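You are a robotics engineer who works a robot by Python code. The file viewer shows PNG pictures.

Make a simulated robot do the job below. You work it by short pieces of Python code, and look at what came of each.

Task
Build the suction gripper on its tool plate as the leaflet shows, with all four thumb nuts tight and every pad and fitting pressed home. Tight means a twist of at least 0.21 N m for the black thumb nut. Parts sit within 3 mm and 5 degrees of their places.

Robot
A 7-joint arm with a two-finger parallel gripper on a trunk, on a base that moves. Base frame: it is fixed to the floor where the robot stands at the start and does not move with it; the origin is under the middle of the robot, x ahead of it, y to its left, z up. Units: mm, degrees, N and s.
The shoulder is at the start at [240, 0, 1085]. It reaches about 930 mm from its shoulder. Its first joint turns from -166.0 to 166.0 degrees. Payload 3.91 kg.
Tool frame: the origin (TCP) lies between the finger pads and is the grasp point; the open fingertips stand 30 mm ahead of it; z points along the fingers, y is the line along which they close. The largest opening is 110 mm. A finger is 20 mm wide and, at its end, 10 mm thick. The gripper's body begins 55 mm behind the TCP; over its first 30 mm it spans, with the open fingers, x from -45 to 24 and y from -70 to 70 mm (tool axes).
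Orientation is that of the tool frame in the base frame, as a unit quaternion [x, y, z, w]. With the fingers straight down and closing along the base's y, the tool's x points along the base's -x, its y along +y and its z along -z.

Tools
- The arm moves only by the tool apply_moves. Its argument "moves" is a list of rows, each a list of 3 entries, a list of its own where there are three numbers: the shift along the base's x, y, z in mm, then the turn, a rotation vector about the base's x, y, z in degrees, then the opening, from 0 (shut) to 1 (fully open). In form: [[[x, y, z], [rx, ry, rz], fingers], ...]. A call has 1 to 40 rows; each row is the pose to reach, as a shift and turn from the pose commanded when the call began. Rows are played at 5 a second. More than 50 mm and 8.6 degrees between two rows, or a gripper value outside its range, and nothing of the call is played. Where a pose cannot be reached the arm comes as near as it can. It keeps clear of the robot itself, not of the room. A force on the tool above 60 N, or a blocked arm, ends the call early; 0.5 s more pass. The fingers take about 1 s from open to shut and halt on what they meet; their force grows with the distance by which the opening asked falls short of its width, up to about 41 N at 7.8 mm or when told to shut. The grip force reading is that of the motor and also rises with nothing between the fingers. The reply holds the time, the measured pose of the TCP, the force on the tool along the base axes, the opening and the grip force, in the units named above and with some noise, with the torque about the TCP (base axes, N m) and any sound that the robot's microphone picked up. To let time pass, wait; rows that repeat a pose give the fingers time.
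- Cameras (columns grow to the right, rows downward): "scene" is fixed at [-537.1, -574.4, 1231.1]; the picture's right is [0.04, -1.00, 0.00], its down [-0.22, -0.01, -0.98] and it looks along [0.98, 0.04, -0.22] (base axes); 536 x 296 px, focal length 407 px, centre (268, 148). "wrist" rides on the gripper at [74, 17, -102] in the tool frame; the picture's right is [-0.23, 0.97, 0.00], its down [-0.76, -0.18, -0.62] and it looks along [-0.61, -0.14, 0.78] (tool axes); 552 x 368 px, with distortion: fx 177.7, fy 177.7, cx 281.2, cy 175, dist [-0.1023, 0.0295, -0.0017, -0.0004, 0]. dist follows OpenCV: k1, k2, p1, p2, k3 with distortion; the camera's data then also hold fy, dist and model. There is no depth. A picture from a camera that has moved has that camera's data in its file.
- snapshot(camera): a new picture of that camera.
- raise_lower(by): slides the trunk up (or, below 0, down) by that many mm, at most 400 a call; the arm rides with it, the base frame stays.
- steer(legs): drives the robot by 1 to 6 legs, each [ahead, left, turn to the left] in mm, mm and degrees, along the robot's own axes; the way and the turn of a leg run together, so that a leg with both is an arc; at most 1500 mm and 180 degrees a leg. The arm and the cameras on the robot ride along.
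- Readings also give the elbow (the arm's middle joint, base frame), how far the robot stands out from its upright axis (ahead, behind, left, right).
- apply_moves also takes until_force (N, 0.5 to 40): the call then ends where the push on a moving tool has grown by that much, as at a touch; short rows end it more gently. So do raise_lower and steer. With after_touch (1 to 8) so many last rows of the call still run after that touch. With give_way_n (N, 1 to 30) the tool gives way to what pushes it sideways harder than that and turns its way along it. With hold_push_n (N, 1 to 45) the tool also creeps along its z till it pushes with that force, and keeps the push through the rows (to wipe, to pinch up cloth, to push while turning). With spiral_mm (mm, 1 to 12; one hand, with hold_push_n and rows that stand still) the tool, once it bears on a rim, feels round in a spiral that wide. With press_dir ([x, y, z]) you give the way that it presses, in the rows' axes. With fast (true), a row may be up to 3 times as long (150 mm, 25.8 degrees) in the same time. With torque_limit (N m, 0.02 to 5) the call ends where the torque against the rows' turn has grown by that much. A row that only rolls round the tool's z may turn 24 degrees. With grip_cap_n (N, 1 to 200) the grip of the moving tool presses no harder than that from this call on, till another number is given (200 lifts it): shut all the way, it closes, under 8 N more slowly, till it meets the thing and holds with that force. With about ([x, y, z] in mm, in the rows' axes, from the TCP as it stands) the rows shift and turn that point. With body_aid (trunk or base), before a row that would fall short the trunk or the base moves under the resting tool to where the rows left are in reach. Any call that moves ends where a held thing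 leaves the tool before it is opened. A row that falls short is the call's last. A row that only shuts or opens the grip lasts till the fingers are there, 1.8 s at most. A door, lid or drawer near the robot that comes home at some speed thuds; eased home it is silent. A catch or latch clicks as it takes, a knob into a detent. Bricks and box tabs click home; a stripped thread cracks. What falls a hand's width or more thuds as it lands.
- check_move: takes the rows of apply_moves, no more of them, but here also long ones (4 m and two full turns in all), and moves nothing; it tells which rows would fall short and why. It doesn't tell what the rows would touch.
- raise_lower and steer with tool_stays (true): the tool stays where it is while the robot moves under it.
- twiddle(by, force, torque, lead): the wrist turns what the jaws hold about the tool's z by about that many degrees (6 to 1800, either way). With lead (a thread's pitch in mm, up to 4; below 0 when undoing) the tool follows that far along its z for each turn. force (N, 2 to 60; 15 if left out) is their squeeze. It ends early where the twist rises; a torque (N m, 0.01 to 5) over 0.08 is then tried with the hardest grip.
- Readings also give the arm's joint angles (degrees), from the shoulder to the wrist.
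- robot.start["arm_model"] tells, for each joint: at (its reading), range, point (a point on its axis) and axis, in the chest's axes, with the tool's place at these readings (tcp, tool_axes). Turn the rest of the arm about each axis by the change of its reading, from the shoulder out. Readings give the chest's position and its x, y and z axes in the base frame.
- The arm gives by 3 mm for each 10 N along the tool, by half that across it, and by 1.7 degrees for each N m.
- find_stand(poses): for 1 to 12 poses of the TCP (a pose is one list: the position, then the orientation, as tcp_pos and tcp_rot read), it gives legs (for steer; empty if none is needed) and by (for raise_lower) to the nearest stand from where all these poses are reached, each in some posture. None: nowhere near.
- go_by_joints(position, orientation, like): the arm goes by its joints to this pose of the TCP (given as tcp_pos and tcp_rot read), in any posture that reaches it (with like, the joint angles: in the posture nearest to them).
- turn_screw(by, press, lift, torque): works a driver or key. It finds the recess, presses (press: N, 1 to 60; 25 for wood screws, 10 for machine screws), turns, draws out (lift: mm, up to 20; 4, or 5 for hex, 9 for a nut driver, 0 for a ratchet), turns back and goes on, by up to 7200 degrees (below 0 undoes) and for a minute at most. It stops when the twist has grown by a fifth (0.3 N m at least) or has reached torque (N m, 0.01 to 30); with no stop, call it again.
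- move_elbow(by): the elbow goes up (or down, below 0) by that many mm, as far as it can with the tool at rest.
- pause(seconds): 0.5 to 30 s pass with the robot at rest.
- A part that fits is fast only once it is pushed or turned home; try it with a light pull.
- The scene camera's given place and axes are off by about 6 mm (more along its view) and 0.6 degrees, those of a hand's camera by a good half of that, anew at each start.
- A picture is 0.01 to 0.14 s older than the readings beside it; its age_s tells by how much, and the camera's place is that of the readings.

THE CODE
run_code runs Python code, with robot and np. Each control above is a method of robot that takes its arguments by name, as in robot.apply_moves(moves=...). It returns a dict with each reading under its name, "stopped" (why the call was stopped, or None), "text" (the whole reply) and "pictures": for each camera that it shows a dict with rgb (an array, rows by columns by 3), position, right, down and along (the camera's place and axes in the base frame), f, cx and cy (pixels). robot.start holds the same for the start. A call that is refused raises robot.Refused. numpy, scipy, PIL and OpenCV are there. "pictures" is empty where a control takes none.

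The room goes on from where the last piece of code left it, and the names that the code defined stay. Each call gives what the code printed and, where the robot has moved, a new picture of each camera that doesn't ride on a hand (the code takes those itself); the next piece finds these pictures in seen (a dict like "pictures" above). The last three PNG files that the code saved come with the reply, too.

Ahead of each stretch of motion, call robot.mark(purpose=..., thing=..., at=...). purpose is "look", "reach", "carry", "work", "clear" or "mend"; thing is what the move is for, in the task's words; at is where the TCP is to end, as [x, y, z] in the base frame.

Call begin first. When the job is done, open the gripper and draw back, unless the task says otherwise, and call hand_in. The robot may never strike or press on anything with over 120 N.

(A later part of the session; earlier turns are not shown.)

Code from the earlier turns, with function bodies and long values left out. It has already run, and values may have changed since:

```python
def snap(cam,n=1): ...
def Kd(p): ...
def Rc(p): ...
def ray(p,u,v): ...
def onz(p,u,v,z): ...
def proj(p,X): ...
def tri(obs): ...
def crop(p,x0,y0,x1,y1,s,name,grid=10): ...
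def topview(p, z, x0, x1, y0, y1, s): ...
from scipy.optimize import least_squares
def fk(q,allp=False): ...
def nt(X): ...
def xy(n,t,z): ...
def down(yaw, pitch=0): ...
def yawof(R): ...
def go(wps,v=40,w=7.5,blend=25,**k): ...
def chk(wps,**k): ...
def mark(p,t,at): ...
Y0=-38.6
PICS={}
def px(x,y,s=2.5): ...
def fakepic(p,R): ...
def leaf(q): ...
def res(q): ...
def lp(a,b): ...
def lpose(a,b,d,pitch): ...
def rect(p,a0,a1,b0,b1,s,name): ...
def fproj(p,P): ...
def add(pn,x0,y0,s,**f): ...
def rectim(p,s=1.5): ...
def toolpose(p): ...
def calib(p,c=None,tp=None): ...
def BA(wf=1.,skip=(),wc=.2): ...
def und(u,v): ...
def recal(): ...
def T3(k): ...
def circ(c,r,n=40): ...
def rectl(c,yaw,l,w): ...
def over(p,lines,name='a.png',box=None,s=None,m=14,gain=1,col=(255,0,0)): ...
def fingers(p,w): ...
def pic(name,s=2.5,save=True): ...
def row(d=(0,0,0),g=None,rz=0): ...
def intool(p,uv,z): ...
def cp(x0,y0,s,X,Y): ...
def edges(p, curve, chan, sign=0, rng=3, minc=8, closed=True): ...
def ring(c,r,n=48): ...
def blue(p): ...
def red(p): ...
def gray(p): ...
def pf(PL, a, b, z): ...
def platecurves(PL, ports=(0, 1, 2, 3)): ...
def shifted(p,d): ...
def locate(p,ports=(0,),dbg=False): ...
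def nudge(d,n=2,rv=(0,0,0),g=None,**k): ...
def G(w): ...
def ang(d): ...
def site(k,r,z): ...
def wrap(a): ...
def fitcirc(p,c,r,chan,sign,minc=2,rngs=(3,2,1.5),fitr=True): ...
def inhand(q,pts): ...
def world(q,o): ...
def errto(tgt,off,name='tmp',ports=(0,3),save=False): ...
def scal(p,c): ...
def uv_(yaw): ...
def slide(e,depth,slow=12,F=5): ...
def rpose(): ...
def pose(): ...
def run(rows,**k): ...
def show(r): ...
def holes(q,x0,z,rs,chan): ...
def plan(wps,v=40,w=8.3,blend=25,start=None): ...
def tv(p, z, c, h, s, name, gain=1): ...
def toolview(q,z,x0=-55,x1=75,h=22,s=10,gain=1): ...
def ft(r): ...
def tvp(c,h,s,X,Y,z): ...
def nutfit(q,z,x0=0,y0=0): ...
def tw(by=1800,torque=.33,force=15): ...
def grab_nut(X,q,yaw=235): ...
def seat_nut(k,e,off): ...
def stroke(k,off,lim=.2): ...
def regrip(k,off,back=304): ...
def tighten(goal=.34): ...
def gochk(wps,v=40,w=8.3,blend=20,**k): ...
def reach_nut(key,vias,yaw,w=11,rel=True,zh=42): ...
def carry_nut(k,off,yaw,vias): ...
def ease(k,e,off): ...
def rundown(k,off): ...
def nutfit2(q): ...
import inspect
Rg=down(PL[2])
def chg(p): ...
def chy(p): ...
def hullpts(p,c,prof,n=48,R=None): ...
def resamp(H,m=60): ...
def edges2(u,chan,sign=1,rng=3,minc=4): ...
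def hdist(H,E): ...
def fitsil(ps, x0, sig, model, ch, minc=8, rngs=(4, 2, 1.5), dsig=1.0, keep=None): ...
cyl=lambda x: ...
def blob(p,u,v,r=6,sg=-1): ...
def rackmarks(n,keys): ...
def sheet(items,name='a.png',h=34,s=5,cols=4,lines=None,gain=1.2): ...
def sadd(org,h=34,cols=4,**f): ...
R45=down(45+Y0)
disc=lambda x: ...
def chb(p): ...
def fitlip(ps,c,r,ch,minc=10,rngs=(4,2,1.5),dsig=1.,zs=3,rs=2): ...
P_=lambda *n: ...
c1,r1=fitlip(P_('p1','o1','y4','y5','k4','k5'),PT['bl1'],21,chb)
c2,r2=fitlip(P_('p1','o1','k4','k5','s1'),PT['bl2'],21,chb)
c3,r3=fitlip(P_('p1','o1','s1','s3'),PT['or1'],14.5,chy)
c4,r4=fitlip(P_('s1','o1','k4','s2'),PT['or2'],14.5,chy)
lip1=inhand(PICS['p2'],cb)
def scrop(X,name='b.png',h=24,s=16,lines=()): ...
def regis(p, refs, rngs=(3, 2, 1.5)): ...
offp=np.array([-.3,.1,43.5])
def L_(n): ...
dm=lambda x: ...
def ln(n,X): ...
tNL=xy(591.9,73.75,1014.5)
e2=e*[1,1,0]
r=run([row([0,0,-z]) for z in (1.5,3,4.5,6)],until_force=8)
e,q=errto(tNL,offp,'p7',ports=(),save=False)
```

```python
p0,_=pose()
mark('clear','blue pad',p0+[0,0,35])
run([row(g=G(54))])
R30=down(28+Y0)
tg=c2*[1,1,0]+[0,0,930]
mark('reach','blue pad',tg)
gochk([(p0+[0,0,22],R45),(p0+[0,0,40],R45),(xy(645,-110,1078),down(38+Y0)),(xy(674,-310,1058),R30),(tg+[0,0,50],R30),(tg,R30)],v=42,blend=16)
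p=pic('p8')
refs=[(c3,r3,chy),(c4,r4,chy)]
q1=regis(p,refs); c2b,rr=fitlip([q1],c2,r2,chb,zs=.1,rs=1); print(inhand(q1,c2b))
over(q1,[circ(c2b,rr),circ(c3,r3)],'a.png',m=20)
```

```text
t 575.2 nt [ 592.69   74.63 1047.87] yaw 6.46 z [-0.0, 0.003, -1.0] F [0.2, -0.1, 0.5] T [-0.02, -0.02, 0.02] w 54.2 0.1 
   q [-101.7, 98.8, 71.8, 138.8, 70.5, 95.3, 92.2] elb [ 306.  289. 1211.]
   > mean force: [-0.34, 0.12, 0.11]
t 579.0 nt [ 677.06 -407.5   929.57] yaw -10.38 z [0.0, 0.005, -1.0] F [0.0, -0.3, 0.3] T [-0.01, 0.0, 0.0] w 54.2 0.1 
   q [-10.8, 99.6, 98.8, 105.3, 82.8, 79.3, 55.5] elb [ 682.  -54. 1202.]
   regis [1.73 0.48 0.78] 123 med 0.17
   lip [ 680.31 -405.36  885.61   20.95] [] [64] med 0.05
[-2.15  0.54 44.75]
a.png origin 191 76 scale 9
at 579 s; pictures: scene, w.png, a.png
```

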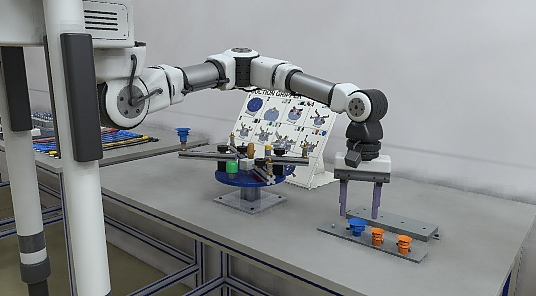

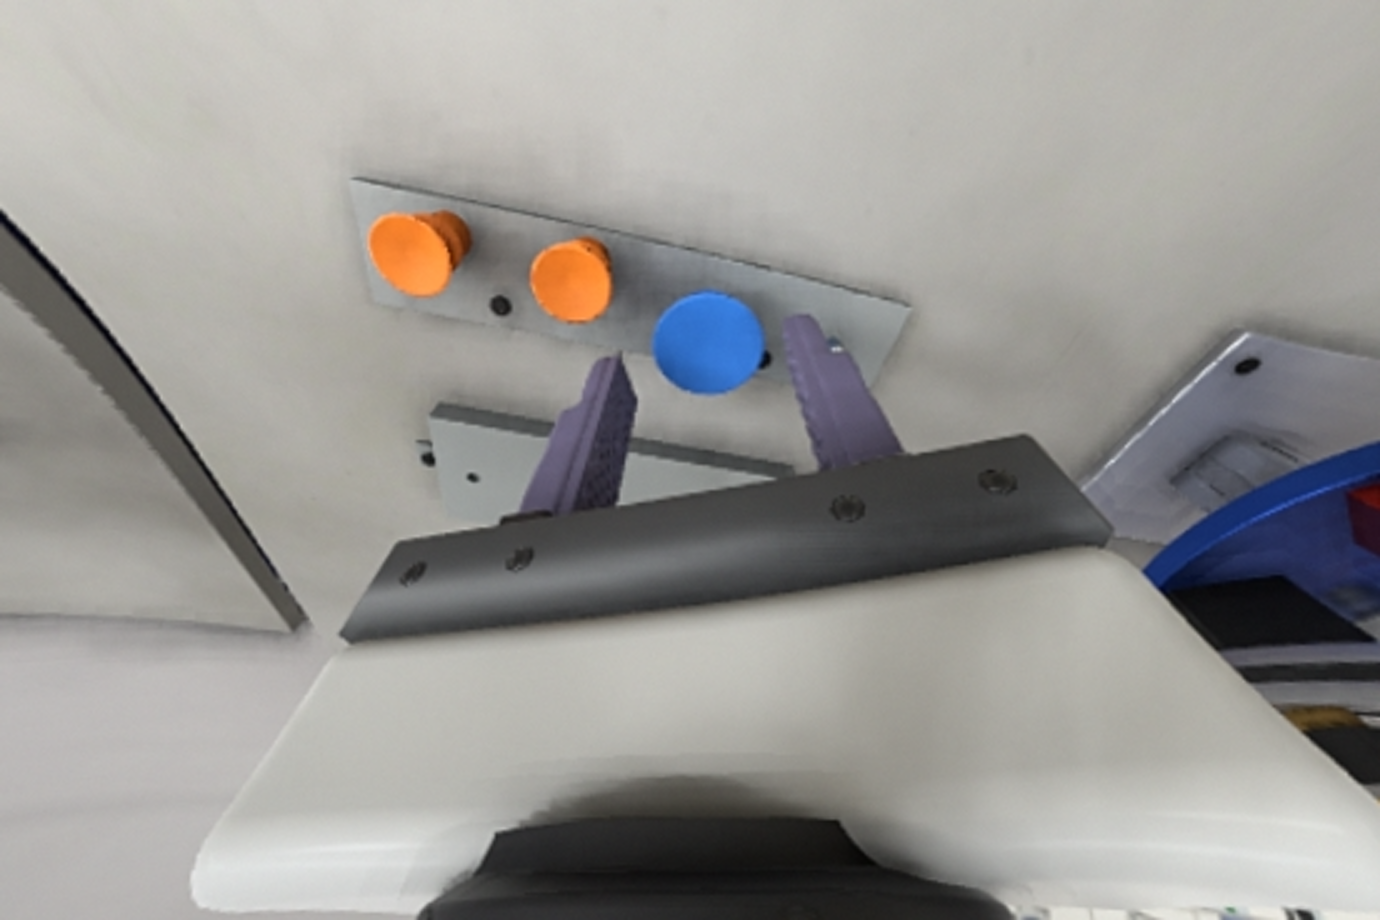

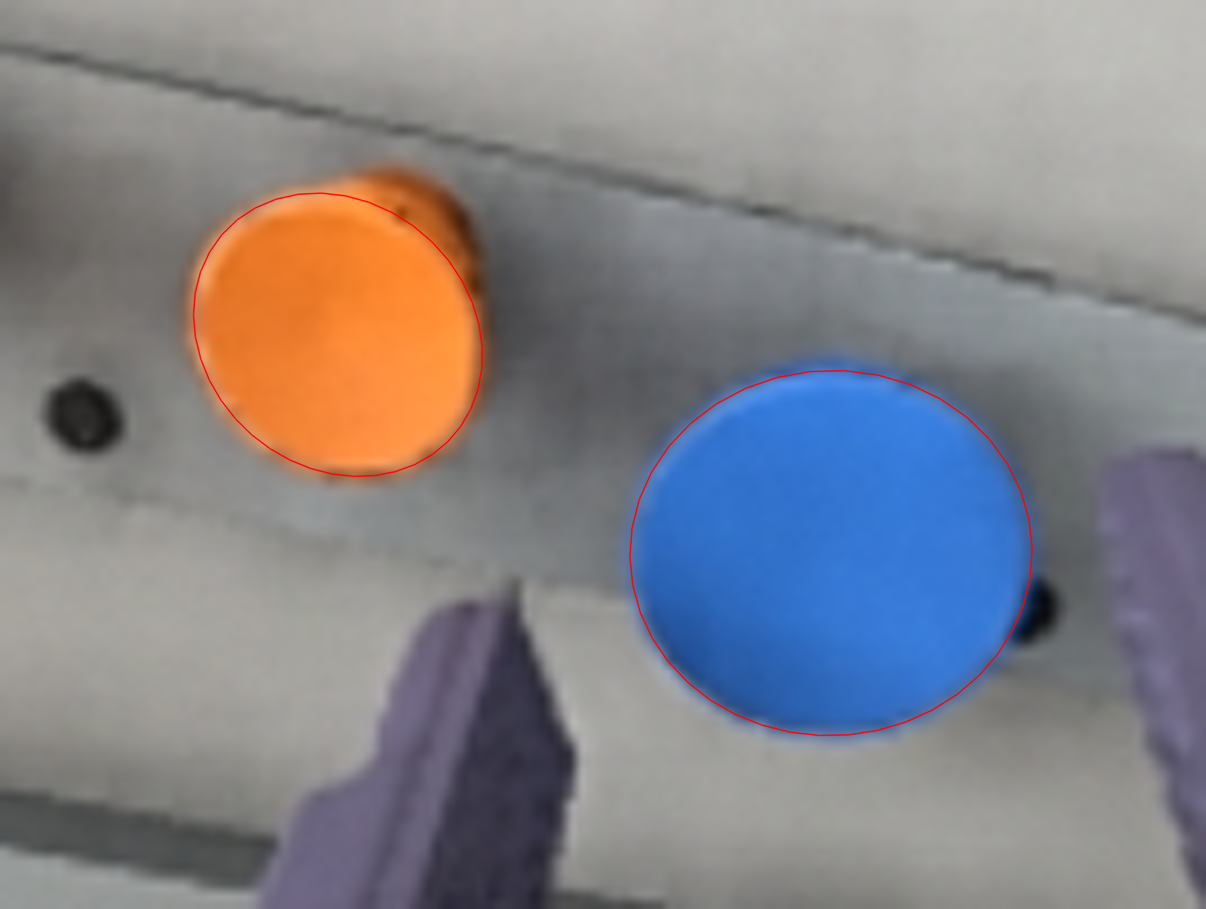

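```python
tg=c2b*[1,1,0]+[0,0,897]
e=tg-world(q1,[0,-.1,0])
mark('reach','blue pad',tg)
e2=e*[1,1,0]
run([row(e2*.8+[0,0,-7]),row(e2+[0,0,-19]),row(e2+[0,0,e[2]+3]),row(e)])
r=run([row(g=0)])
p=pic('p9')
cb,_=fitlip([p],c2b,r1,chb,zs=.5,rs=.05); lip2=inhand(p,cb); print(lip2)
q2=regis(p,refs); print(inhand(q2,c2b),inhand(q2,c2b-[0,0,31.5]))
over(p,[circ(cb,r1)],'a.png',m=20)
```

```text
t 580.1 nt [ 680.73 -404.56  897.1 ] yaw -10.50 z [0.001, 0.005, -1.0] F [-0.4, 0.7, 0.8] T [-0.01, 0.02, 0.02] w 54.2 0.0 
   q [-10.6, 97.2, 101.9, 104.8, 85.9, 76.9, 55.5] elb [ 685.  -52. 1181.]
t 581.3 nt [ 680.74 -404.59  897.  ] yaw -10.50 z [0.001, 0.005, -1.0] F [0.9, -0.2, 0.5] T [0.01, -0.03, 0.01] w 39.6 40.7 
   q [-10.6, 97.2, 101.9, 104.8, 85.9, 76.9, 55.5] elb [ 685.  -52. 1181.]
   > mean force: [0.1, 0.12, -0.11]
   lip [ 678.81 -405.61  885.72   20.82] [] [58] med 0.10
[ 2.18 -0.04 11.28]
   regis [ 1.74 -0.03  0.17] 128 med 0.25
[ 2.26  0.32 11.57] [ 2.26  0.16 43.07]
a.png origin 234 108 scale 11
at 581 s; pictures: scene, w.png, a.png
```

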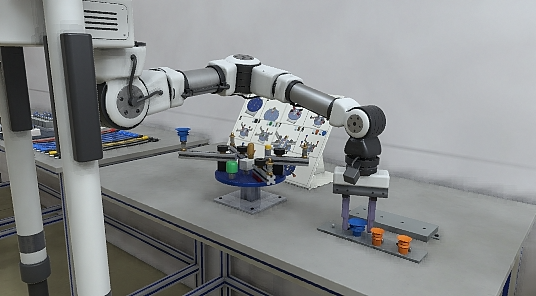

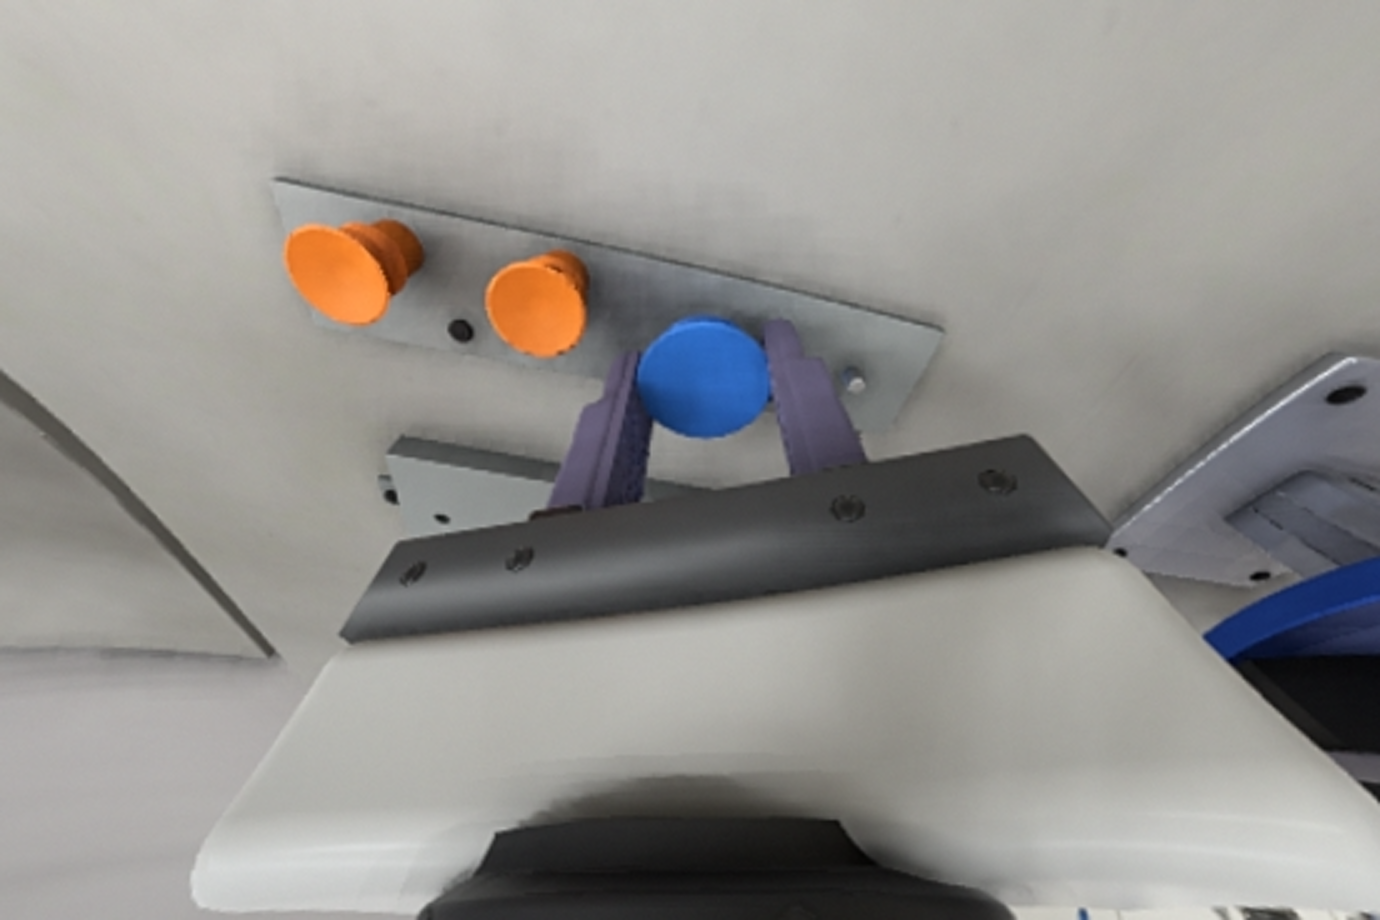

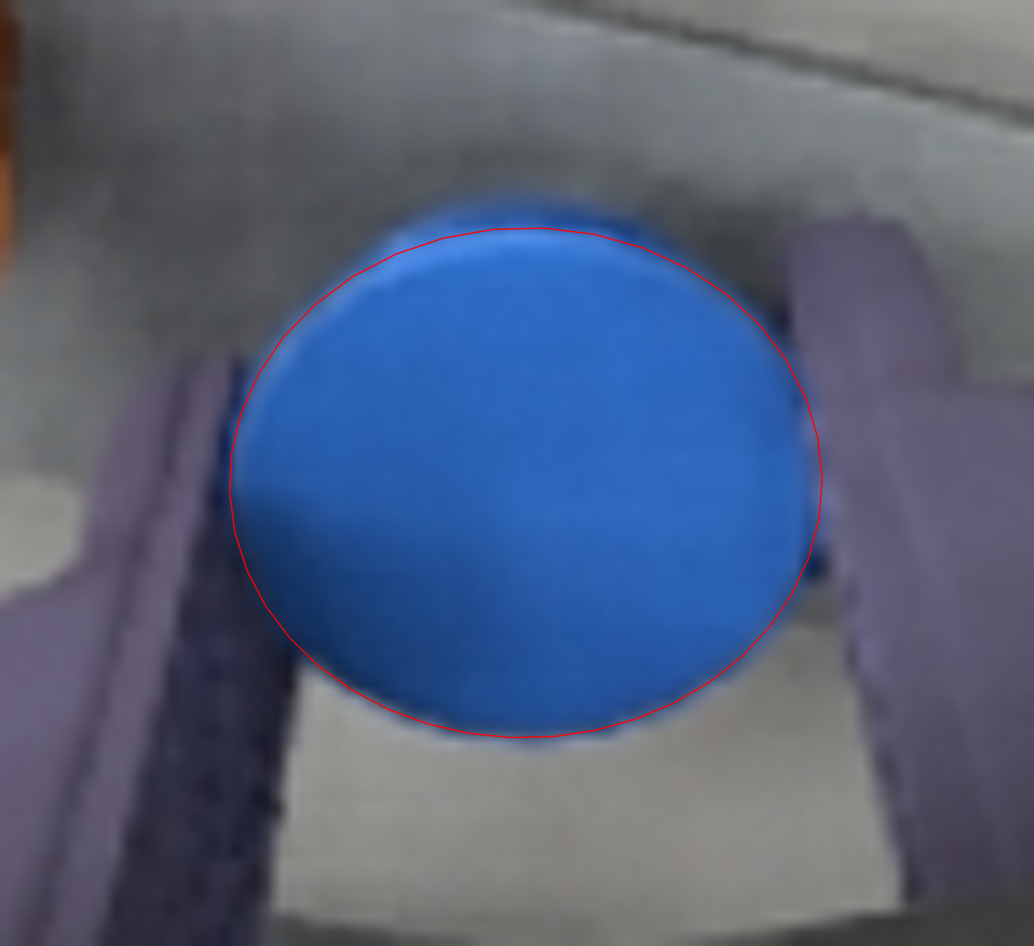

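```python
offp=np.array([2.25,.05,43.])
tFL=site('FL',185,0)*[1,1,0]+[0,0,1002]
tg=tFL+[0,0,27]-Rg.apply(offp)
mark('carry','blue pad',tFL+[0,0,34])
p0,_=pose()
rows=plan([(p0+[0,0,14],R30),(p0+[0,0,90],R30),(xy(703,-290,1066),down(20+Y0)),(xy(735,-120,1078),down(10+Y0)),(tg,Rg)],v=42,blend=14)
rows=[row([0,0,2]),row([0,0,8])]+rows
print(np.round([x[0] for x in rows[:6]],1))
assert 'every row' in robot.check_move(moves=rows)['text']
r=run(rows)
q=locate(pic('p10'),ports=())
xd=fitsil([q],list(nt(tFL-[0,0,9.5]))+[8.6,2],[3,3,.3,.2,.3],dm,chy,minc=8,rngs=(4,2.5,1.5))
over(q,[circ(xy(*xd[:3]),xd[3]),circ(xy(*xd[:3])+[0,0,9.5],3.5),circ(world(q,lip2),r1)],'a.png',m=25)
```

```text
[[  0.    0.    2. ]
 [  0.    0.    8. ]
 [  0.   -0.   19.4]
 [  0.   -0.   58.3]
 [  4.9   4.2  93.8]
 [ 29.1  24.8 115.8]]
t 585.5 nt [ 779.27   77.79 1070.29] yaw -37.05 z [0.0, -0.005, -1.0] F [0.0, -0.9, -0.7] T [0.01, -0.01, 0.02] w 39.6 40.6 
   q [-74.8, 100.2, 78.1, 105.4, 76.8, 98.2, 142.3] elb [ 471.  256. 1218.]
   locate [-0.24  0.43  0.44] n 75 med 0.09
   fit [775.99  76.62 992.5    8.52   1.75] shifts  [59] med 0.18
a.png origin 229 87 scale 8
at 586 s; pictures: scene, w.png, a.png
```

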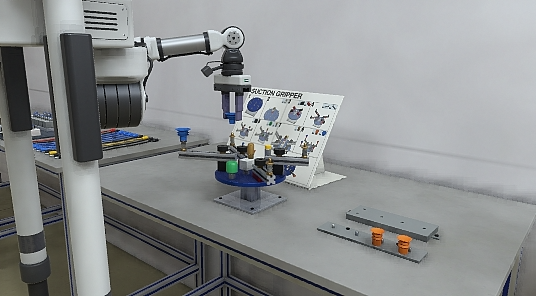

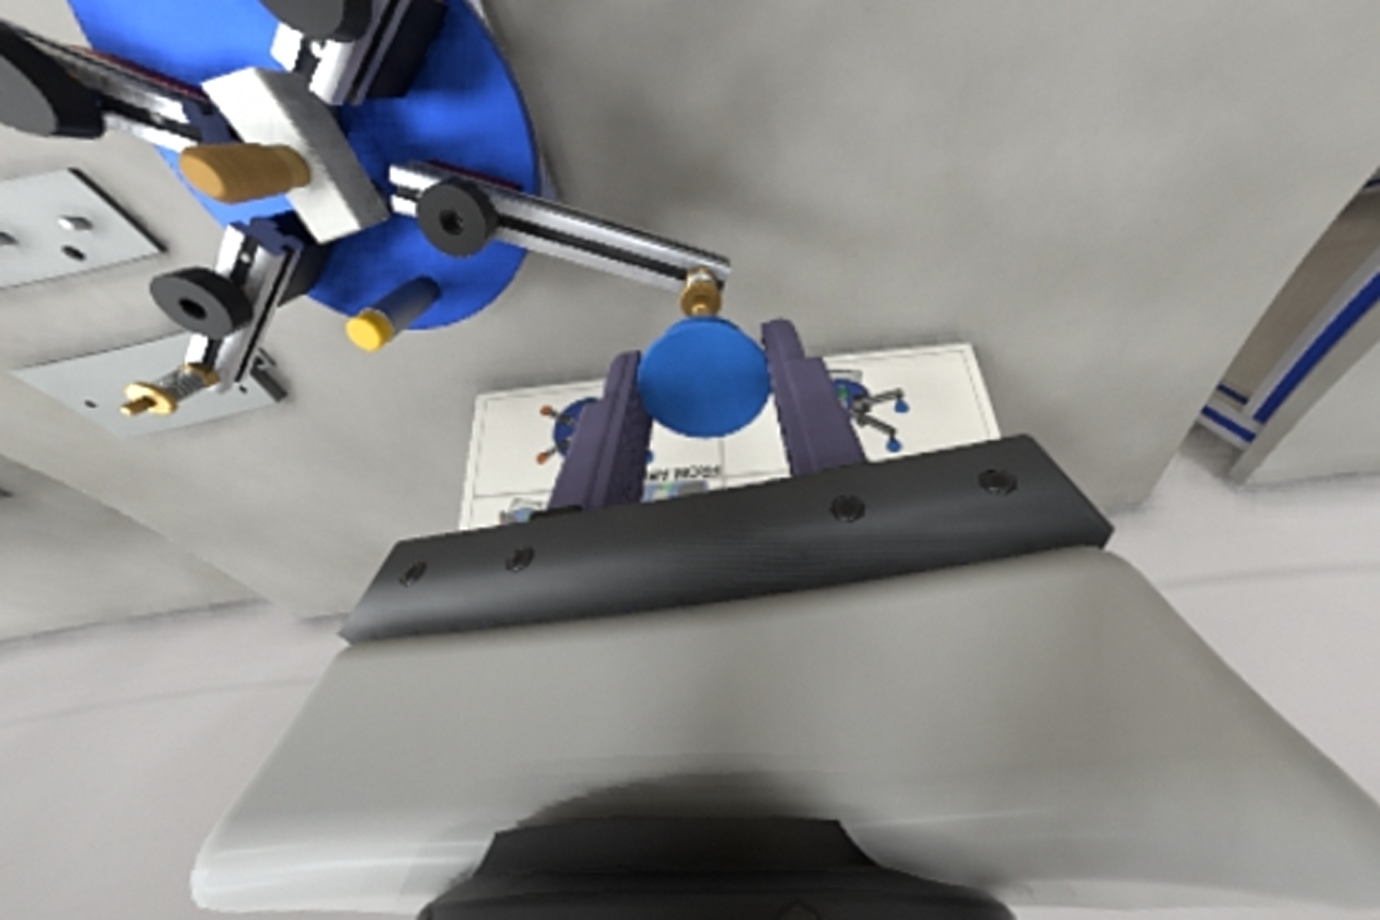

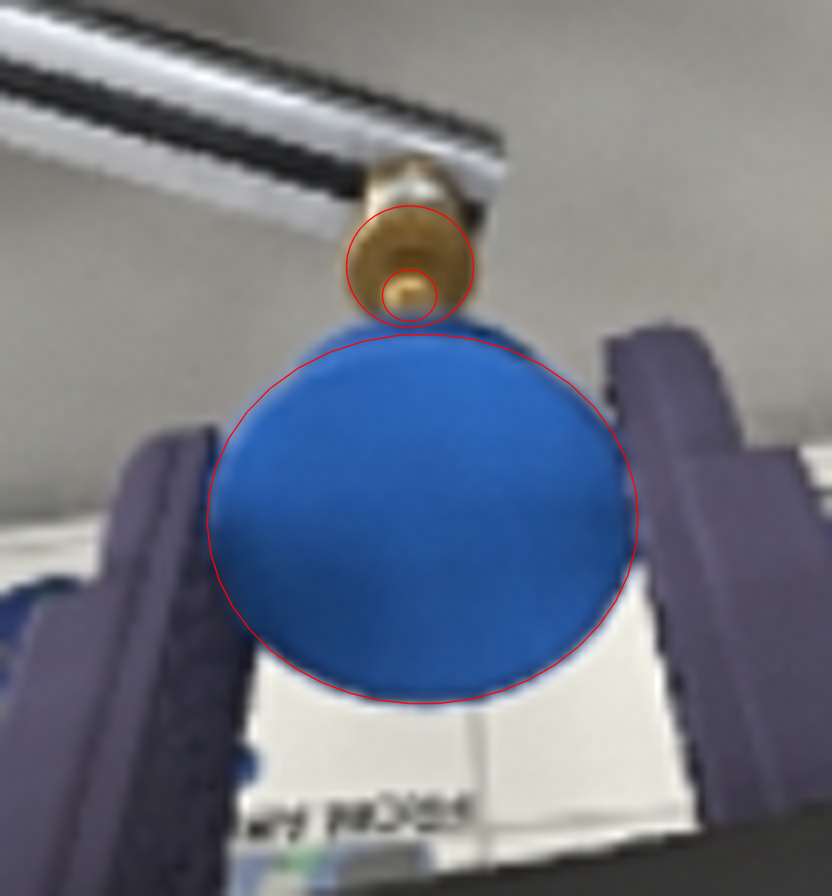

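```python
xd2=fitsil([q,L_('y4'),L_('y5')],xd,[3,3,2,.2,.3],dm,chy,minc=8,rngs=(3,2,1.5),dsig=.5)
assert np.abs(xd2[:3]-xd[:3]).max()<2
tFL=xy(*(xd[:3]+xd2[:3])/2)+[0,0,9.5]
e=tFL-world(q,offp); print(nt(e))
e2=e*[1,1,0]
r=run([row(e2*.7+[0,0,-6]),row(e2+[0,0,-15]),row(e2+[0,0,e[2]+5]),row(e2+[0,0,e[2]+3])])
e,q=errto(tFL,offp,'p11',ports=(),save=False)
over(q,[circ(tFL-[0,0,9.5],8.6),circ(tFL-[0,0,35],8),circ(world(q,lip2),r1)],'a.png',m=25)
```

```text
fit [776.44  76.51 992.33   8.65   2.76] shifts [[-0.3, 0.2, 0.0], [-0.2, -0.1, -0.1]] [55, 50, 36] med 0.11
[ -0.7   -1.49 -25.81]
t 586.6 nt [ 777.36   76.71 1048.25] yaw -36.98 z [-0.002, -0.001, -1.0] F [-0.3, 0.7, -0.2] T [-0.01, -0.02, 0.01] w 39.6 40.7 
   q [-74.9, 98.6, 80.1, 107.0, 78.7, 96.6, 141.5] elb [ 470.  262. 1204.]
   locate [ 0.86 -1.4   0.31] n 67 med 0.08
   err [ 0.29  1.34 -3.65]
a.png origin 229 87 scale 8
at 587 s; pictures: scene, a.png
```

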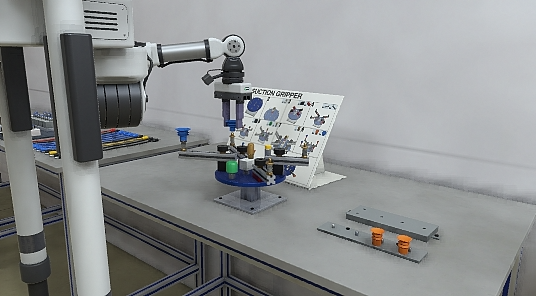

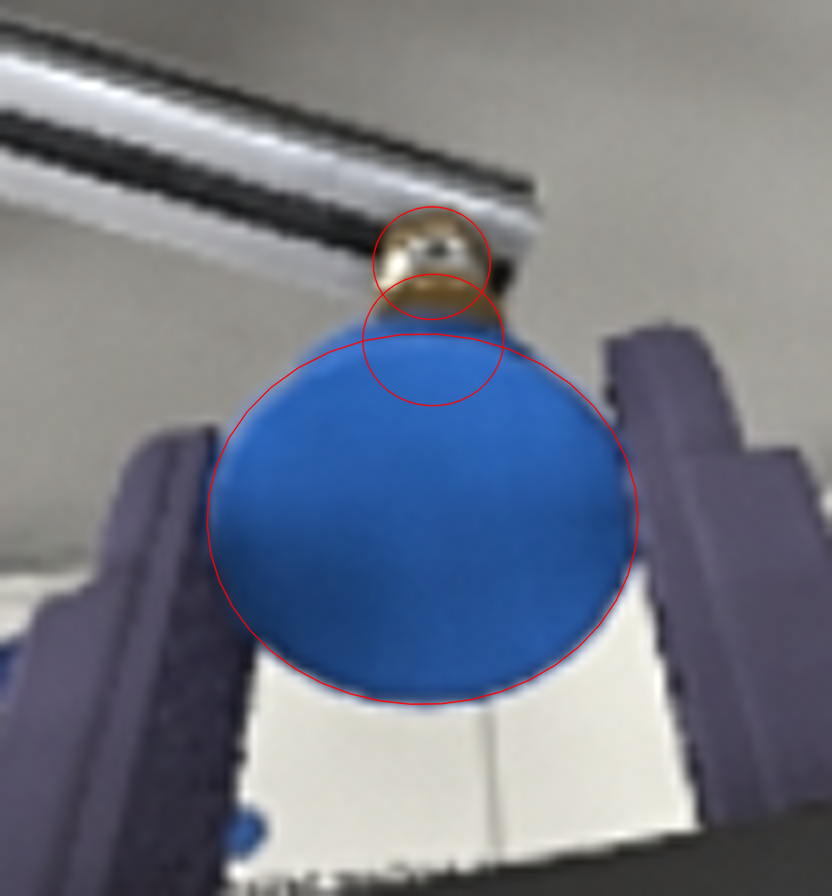

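```python
mark('work','blue pad',tFL+[0,0,34])
e=xy(.3,1.45,0)
r=run([row(e+[0,0,-z]) for z in (.5,2,3.5,5,7,9,11,13,15,16.5)],until_force=3.5); ft(r)
e,q=errto(tFL,offp,'p12',ports=(),save=False)
if e[2]>4:
    r=run([row([0,0,-z]) for z in (1.5,3,4.5,6,7.5,9)],until_force=8); ft(r)
    e,q=errto(tFL,offp,'p13',ports=(),save=False)
over(q,[circ(tFL-[0,0,9.5],9),circ(tFL-[0,0,35],8),circ(world(q,lip2),r1)],'a.png',m=25)
scrop(tFL+[0,0,5],lines=[circ(world(q,lip2),r1),circ(tFL-[0,0,9.5],9)])
```

```text
t 588.7 nt [ 778.45   77.11 1040.44] yaw -36.94 z [0.002, -0.003, -1.0] F [-0.5, 0.2, -1.3] T [-0.01, -0.07, 0.03] w 39.6 40.2 
   q [-75.1, 98.1, 80.8, 107.3, 79.5, 96.0, 141.6] elb [ 470.  263. 1200.]
   > stopped in row 8: the force on the tool changed by as much as was asked; the commanded pose now lies on the row's line, as far along as the tool got
   tool F [ 0.52 -0.14  1.3 ] T [-0.034, -0.062, -0.03]
   locate [-0.44 -0.04  0.19] n 65 med 0.08
   err [ 0.32 -0.45  4.28]
t 590.3 nt [ 778.27   77.51 1032.72] yaw -36.99 z [0.001, -0.006, -1.0] F [0.4, -1.5, 3.5] T [0.09, 0.02, -0.02] w 39.6 40.1 
   q [-75.3, 97.5, 81.5, 107.6, 80.2, 95.4, 141.7] elb [ 471.  262. 1194.]
   > heard: snap
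   tool F [-1.23 -0.97 -3.49] T [-0.06, 0.07, 0.02]
   locate [-0.55  0.52  0.66] n 62 med 0.06
   err [ 0.54 -1.28 11.54]
a.png origin 229 93 scale 9
at 590 s; pictures: scene, a.png, b.png
```

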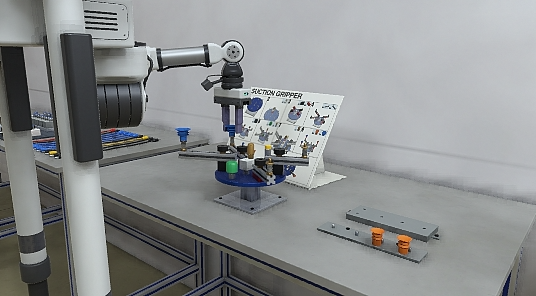

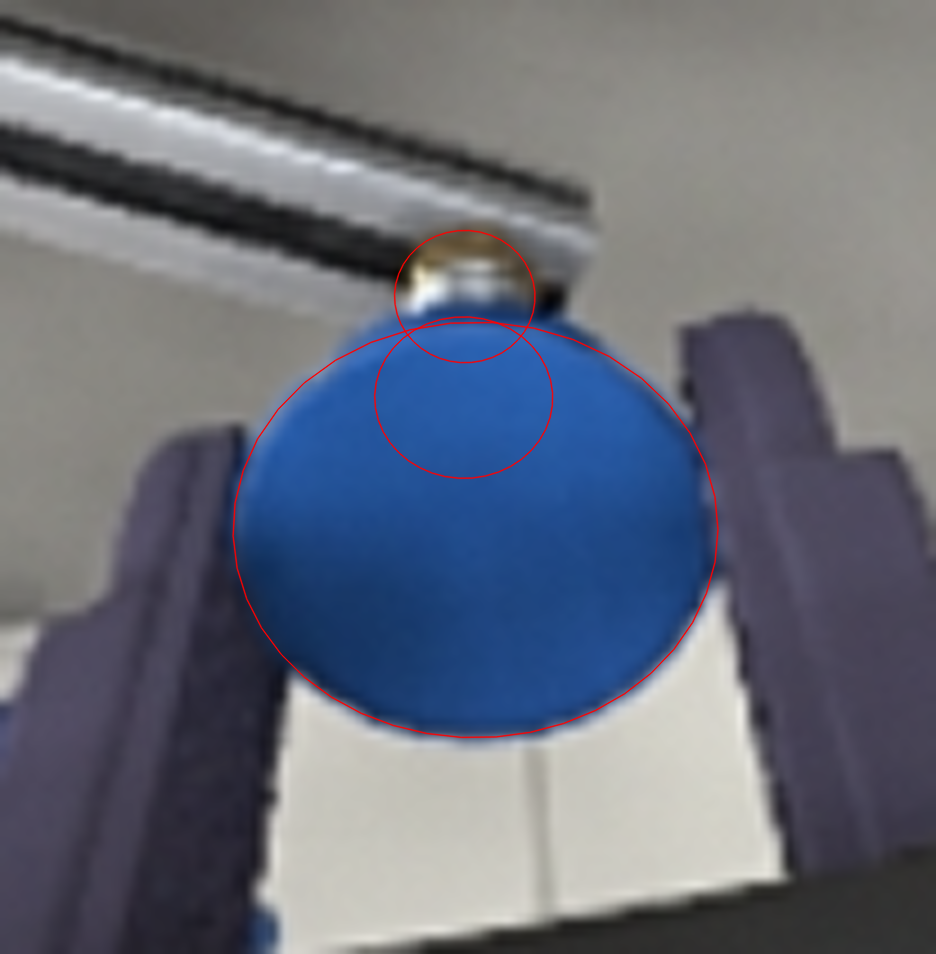

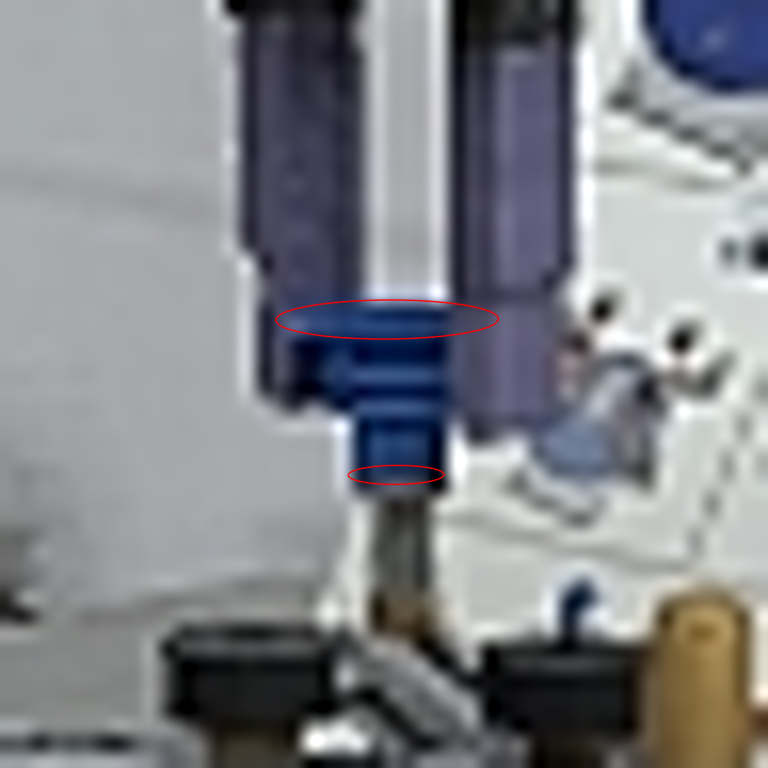

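```python
p0,_=pose()
mark('clear','blue pad',p0+[0,0,40])
run([row(g=G(54))])
qa=locate(pic('p14',save=False),ports=()); ca,_=fitlip([qa],tFL+[0,0,22],r1,chb,zs=3,rs=.02)
run([row([0,0,8]),row([0,0,26]),row([0,0,40])])
qb=locate(pic('p15'),ports=()); cb,_=fitlip([qb],tFL+[0,0,22],r1,chb,zs=3,rs=.02)
cc,_=fitlip([qa,qb],tFL+[0,0,22],r1,chb,zs=3,rs=1,dsig=.3)
```

```text
t 591.3 nt [ 777.29   77.59 1031.76] yaw -36.96 z [-0.006, -0.003, -1.0] F [0.7, -0.6, -0.4] T [0.0, 0.01, 0.0] w 53.6 0.0 
   q [-75.1, 97.4, 81.6, 107.2, 80.0, 95.7, 141.8] elb [ 469.  263. 1195.]
   > mean force: [0.06, -0.82, 1.49]
   locate [0.75 0.29 0.5 ] n 61 med 0.08
   lip [ 776.22   77.28 1021.76   20.81] [] [58] med 0.07
t 592.3 nt [ 778.8    76.67 1073.07] yaw -37.05 z [-0.006, -0.004, -1.0] F [-0.4, 0.0, 0.1] T [-0.04, 0.03, 0.05] w 53.6 0.2 
   q [-74.7, 100.3, 77.9, 105.2, 76.3, 98.6, 142.3] elb [ 471.  260. 1214.]
   locate [-0.79  0.95  0.06] n 78 med 0.09
   lip [ 776.14   76.97 1022.35   20.81] [] [64] med 0.04
   lip [ 776.65   77.17 1021.06   20.95] [[0.1, -0.3, 0.0]] [58, 64] med 0.05
at 592 s; pictures: scene, w.png
```

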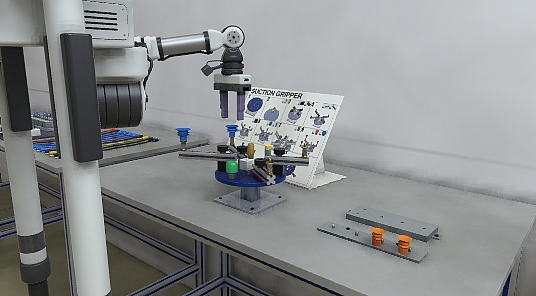

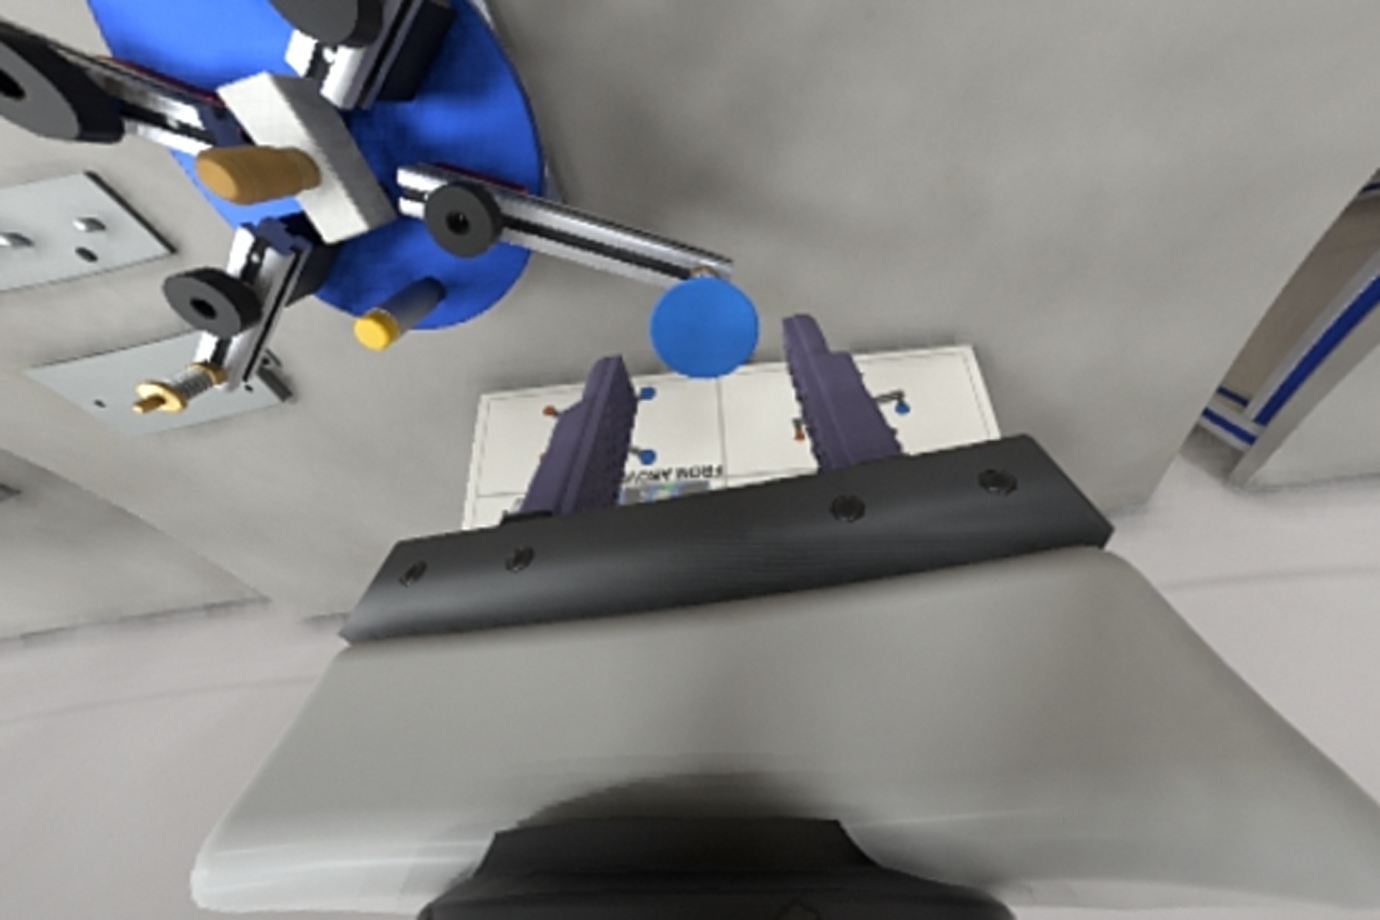

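```python
tg=c3*[1,1,0]+[0,0,929]
mark('reach','orange pad',tg)
gochk([(xy(728,-130,1068),Rg,G(41)),(xy(694,-320,1056),Rg),(tg+[0,0,45],Rg),(tg,Rg)],v=42,blend=20)
p=pic('u1')
def fitlip2(p,c,r,ch,near=.55,zs=.1,rs=.05,rngs=(4,2,1.5)):
    # lip only, leaving out the arc on the camera's side where the bellows show
    y=np.r_[nt(c),r]; y0=y.copy(); C=lambda y: ring(xy(*y[:3]),y[3],96)
    for rng in rngs:
        u,n,ok=edges(p,C(y),ch(p),1,rng,10); v=(p['position']-xy(*y[:3]))[:2]; v/=np.linalg.norm(v)
        ok&=((C(y)-xy(*y[:3]))[:,:2]@v)/y[3]<near
        s=least_squares(lambda y:np.concatenate([[(y[2]-y0[2])/zs*.4,(y[3]-y0[3])/rs*.4],.6*np.sum((fproj(p,C(y))-u)*n,1)[ok]]),y,loss='cauchy',f_scale=.25); y=s.x
    print('   lip2',y.round(2),ok.sum(),'med %.2f'%np.median(abs(s.fun))); return xy(*y[:3]),y[3]
c3b,r3b=fitlip2(p,c3,r3,chy,rs=1); c4b,r4b=fitlip2(p,c4,r4,chy,rs=1); print(inhand(p,c3b))
over(p,[circ(c3b,r3b),circ(c4b,r4b)],'a.png',m=20)
```

```text
t 596.1 nt [ 668.72 -456.59  928.69] yaw -36.84 z [-0.004, 0.0, -1.0] F [0.6, -0.8, -0.2] T [0.03, -0.03, -0.01] w 41.5 0.1 
   q [-3.2, 98.7, 99.4, 99.1, 82.7, 79.3, 80.4] elb [ 681.  -99. 1194.]
   lip2 [ 668.18 -457.74  885.88   13.83] 66 med 0.07
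   lip2 [ 671.3  -513.09  885.74   13.81] 66 med 0.03
[ 0.42 -1.02 42.81]
a.png origin 191 102 scale 11
at 596 s; pictures: scene, w.png, a.png
```

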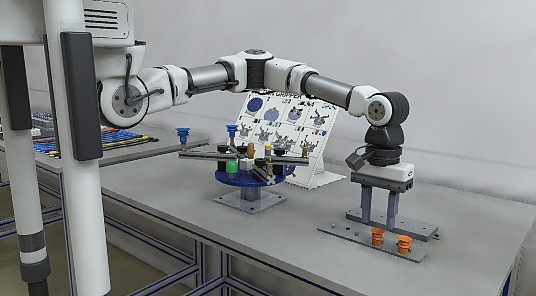

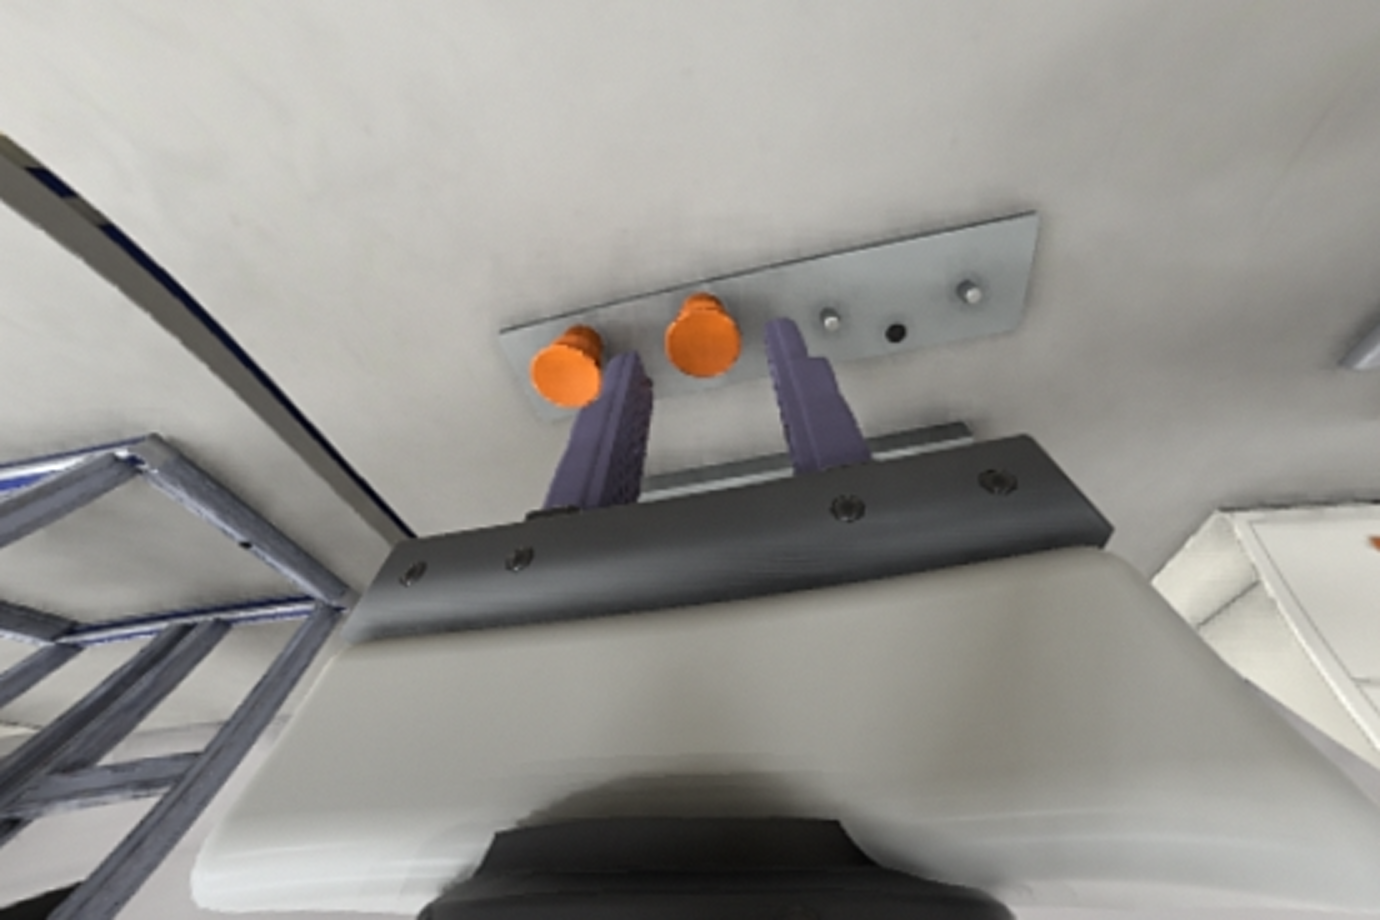

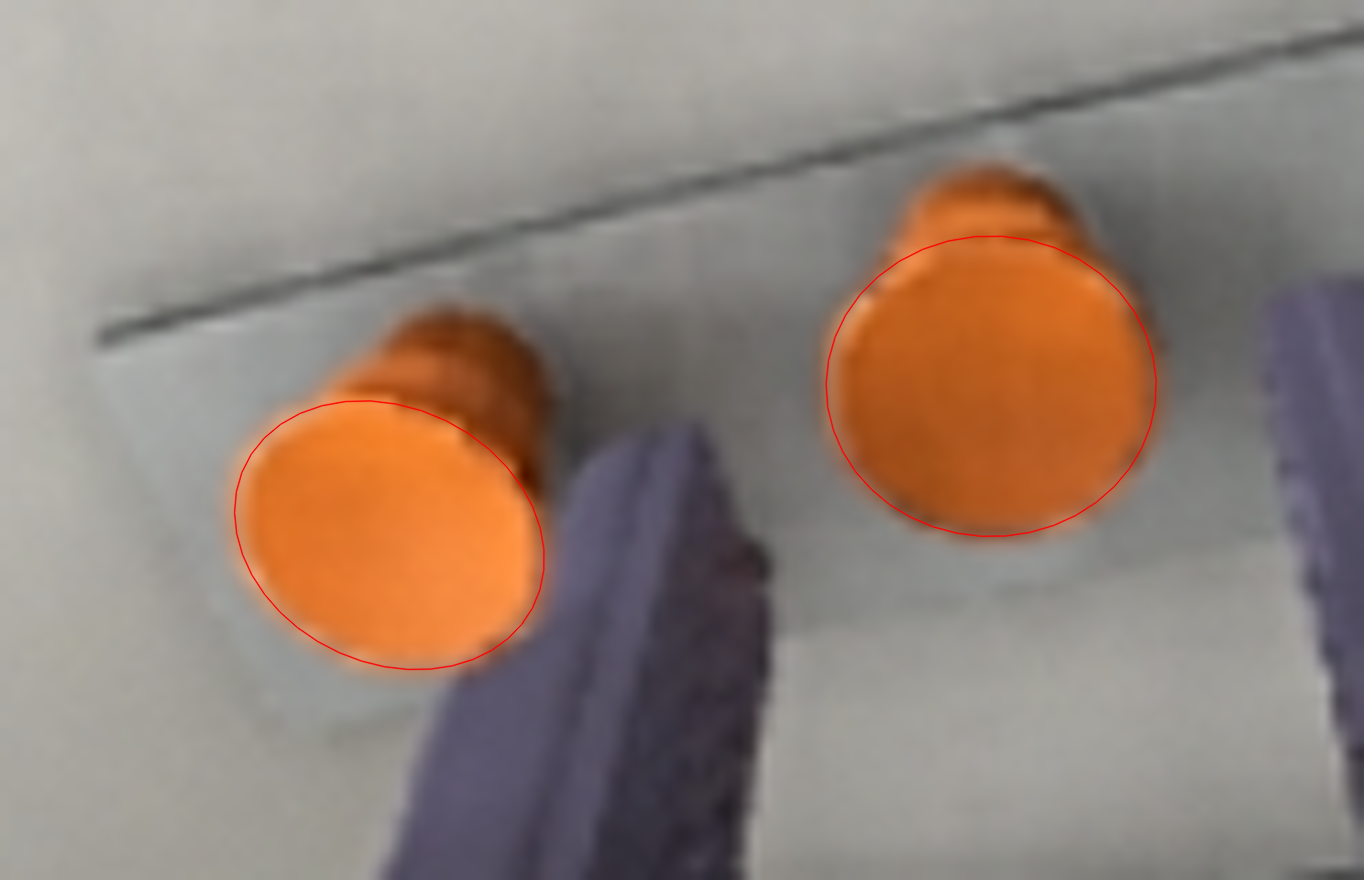

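```python
tg=c3b*[1,1,0]+[0,0,897]
e=tg-world(PICS['u1'],[0,0,0])
mark('reach','orange pad',tg)
e2=e*[1,1,0]
run([row(e2*.8+[0,0,-7]),row(e2+[0,0,-19]),row(e2+[0,0,e[2]+3]),row(e)])
p=pic('u2',save=False)
ca,_=fitlip2(p,c3b,13.85,chy,zs=1); print(inhand(p,ca))
over(p,[circ(ca,13.85),circ(ca-[0,0,31.5],9)],'a.png',m=20)
```

```text
t 597.4 nt [ 667.45 -457.01  895.59] yaw -36.85 z [-0.004, -0.001, -1.0] F [-0.8, -0.5, 0.2] T [0.0, 0.01, 0.01] w 41.5 0.1 
   q [-2.4, 96.3, 102.0, 98.6, 85.4, 77.0, 80.0] elb [ 683. -105. 1180.]
   lip2 [ 667.76 -456.46  885.24   13.84] 66 med 0.10
[-0.35  0.58 10.34]
a.png origin 245 109 scale 12
at 597 s; pictures: scene, a.png
```

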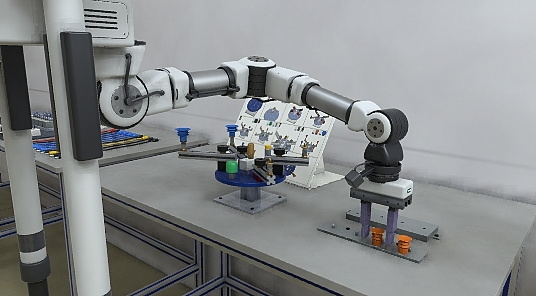

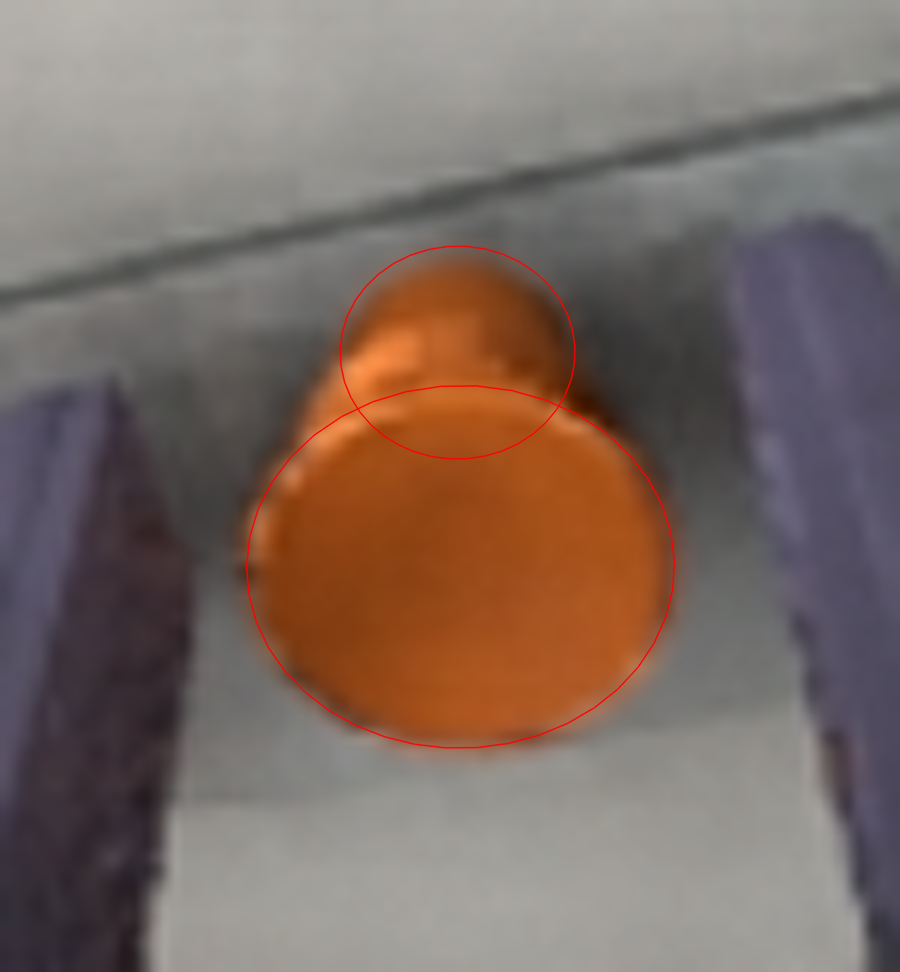

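```python
r=run([row(xy(0,.55,0),g=0)])
p=pic('u3',save=False)
cb,_=fitlip2(p,ca,13.85,chy,zs=.5); lip3=inhand(p,cb); print(lip3)
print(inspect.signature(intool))
# silhouette of the neck, before and after closing
def neck(p,c):
    return fitsil([p],list(nt(c)[:2])+[c[2]-31,8.6],[2,2,.05,.3],lambda x:(xy(x[0],x[1],0),[(x[2],x[3])]),chy,rngs=(3,2,1.5),keep=lambda p,u:u[:,1]<u[:,1].min()+7)
n0=neck(PICS['u2'],ca); n1=neck(p,cb)
print(inhand(PICS['u2'],xy(*n0[:3]))-inhand(PICS['u2'],ca),inhand(p,xy(*n1[:3]))-lip3)
over(p,[circ(cb,13.85),circ(xy(*n1[:3]),n1[3])],'a.png',m=20)
```

```text
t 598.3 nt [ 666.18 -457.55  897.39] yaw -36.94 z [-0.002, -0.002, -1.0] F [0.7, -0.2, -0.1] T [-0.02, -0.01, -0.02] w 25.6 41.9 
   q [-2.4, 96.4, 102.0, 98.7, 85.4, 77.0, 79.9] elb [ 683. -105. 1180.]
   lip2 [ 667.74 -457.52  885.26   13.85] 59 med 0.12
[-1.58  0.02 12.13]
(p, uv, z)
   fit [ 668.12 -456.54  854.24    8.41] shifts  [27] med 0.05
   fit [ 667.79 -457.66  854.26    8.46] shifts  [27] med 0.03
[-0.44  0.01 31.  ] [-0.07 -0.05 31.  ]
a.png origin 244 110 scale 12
at 598 s; pictures: scene, a.png
```

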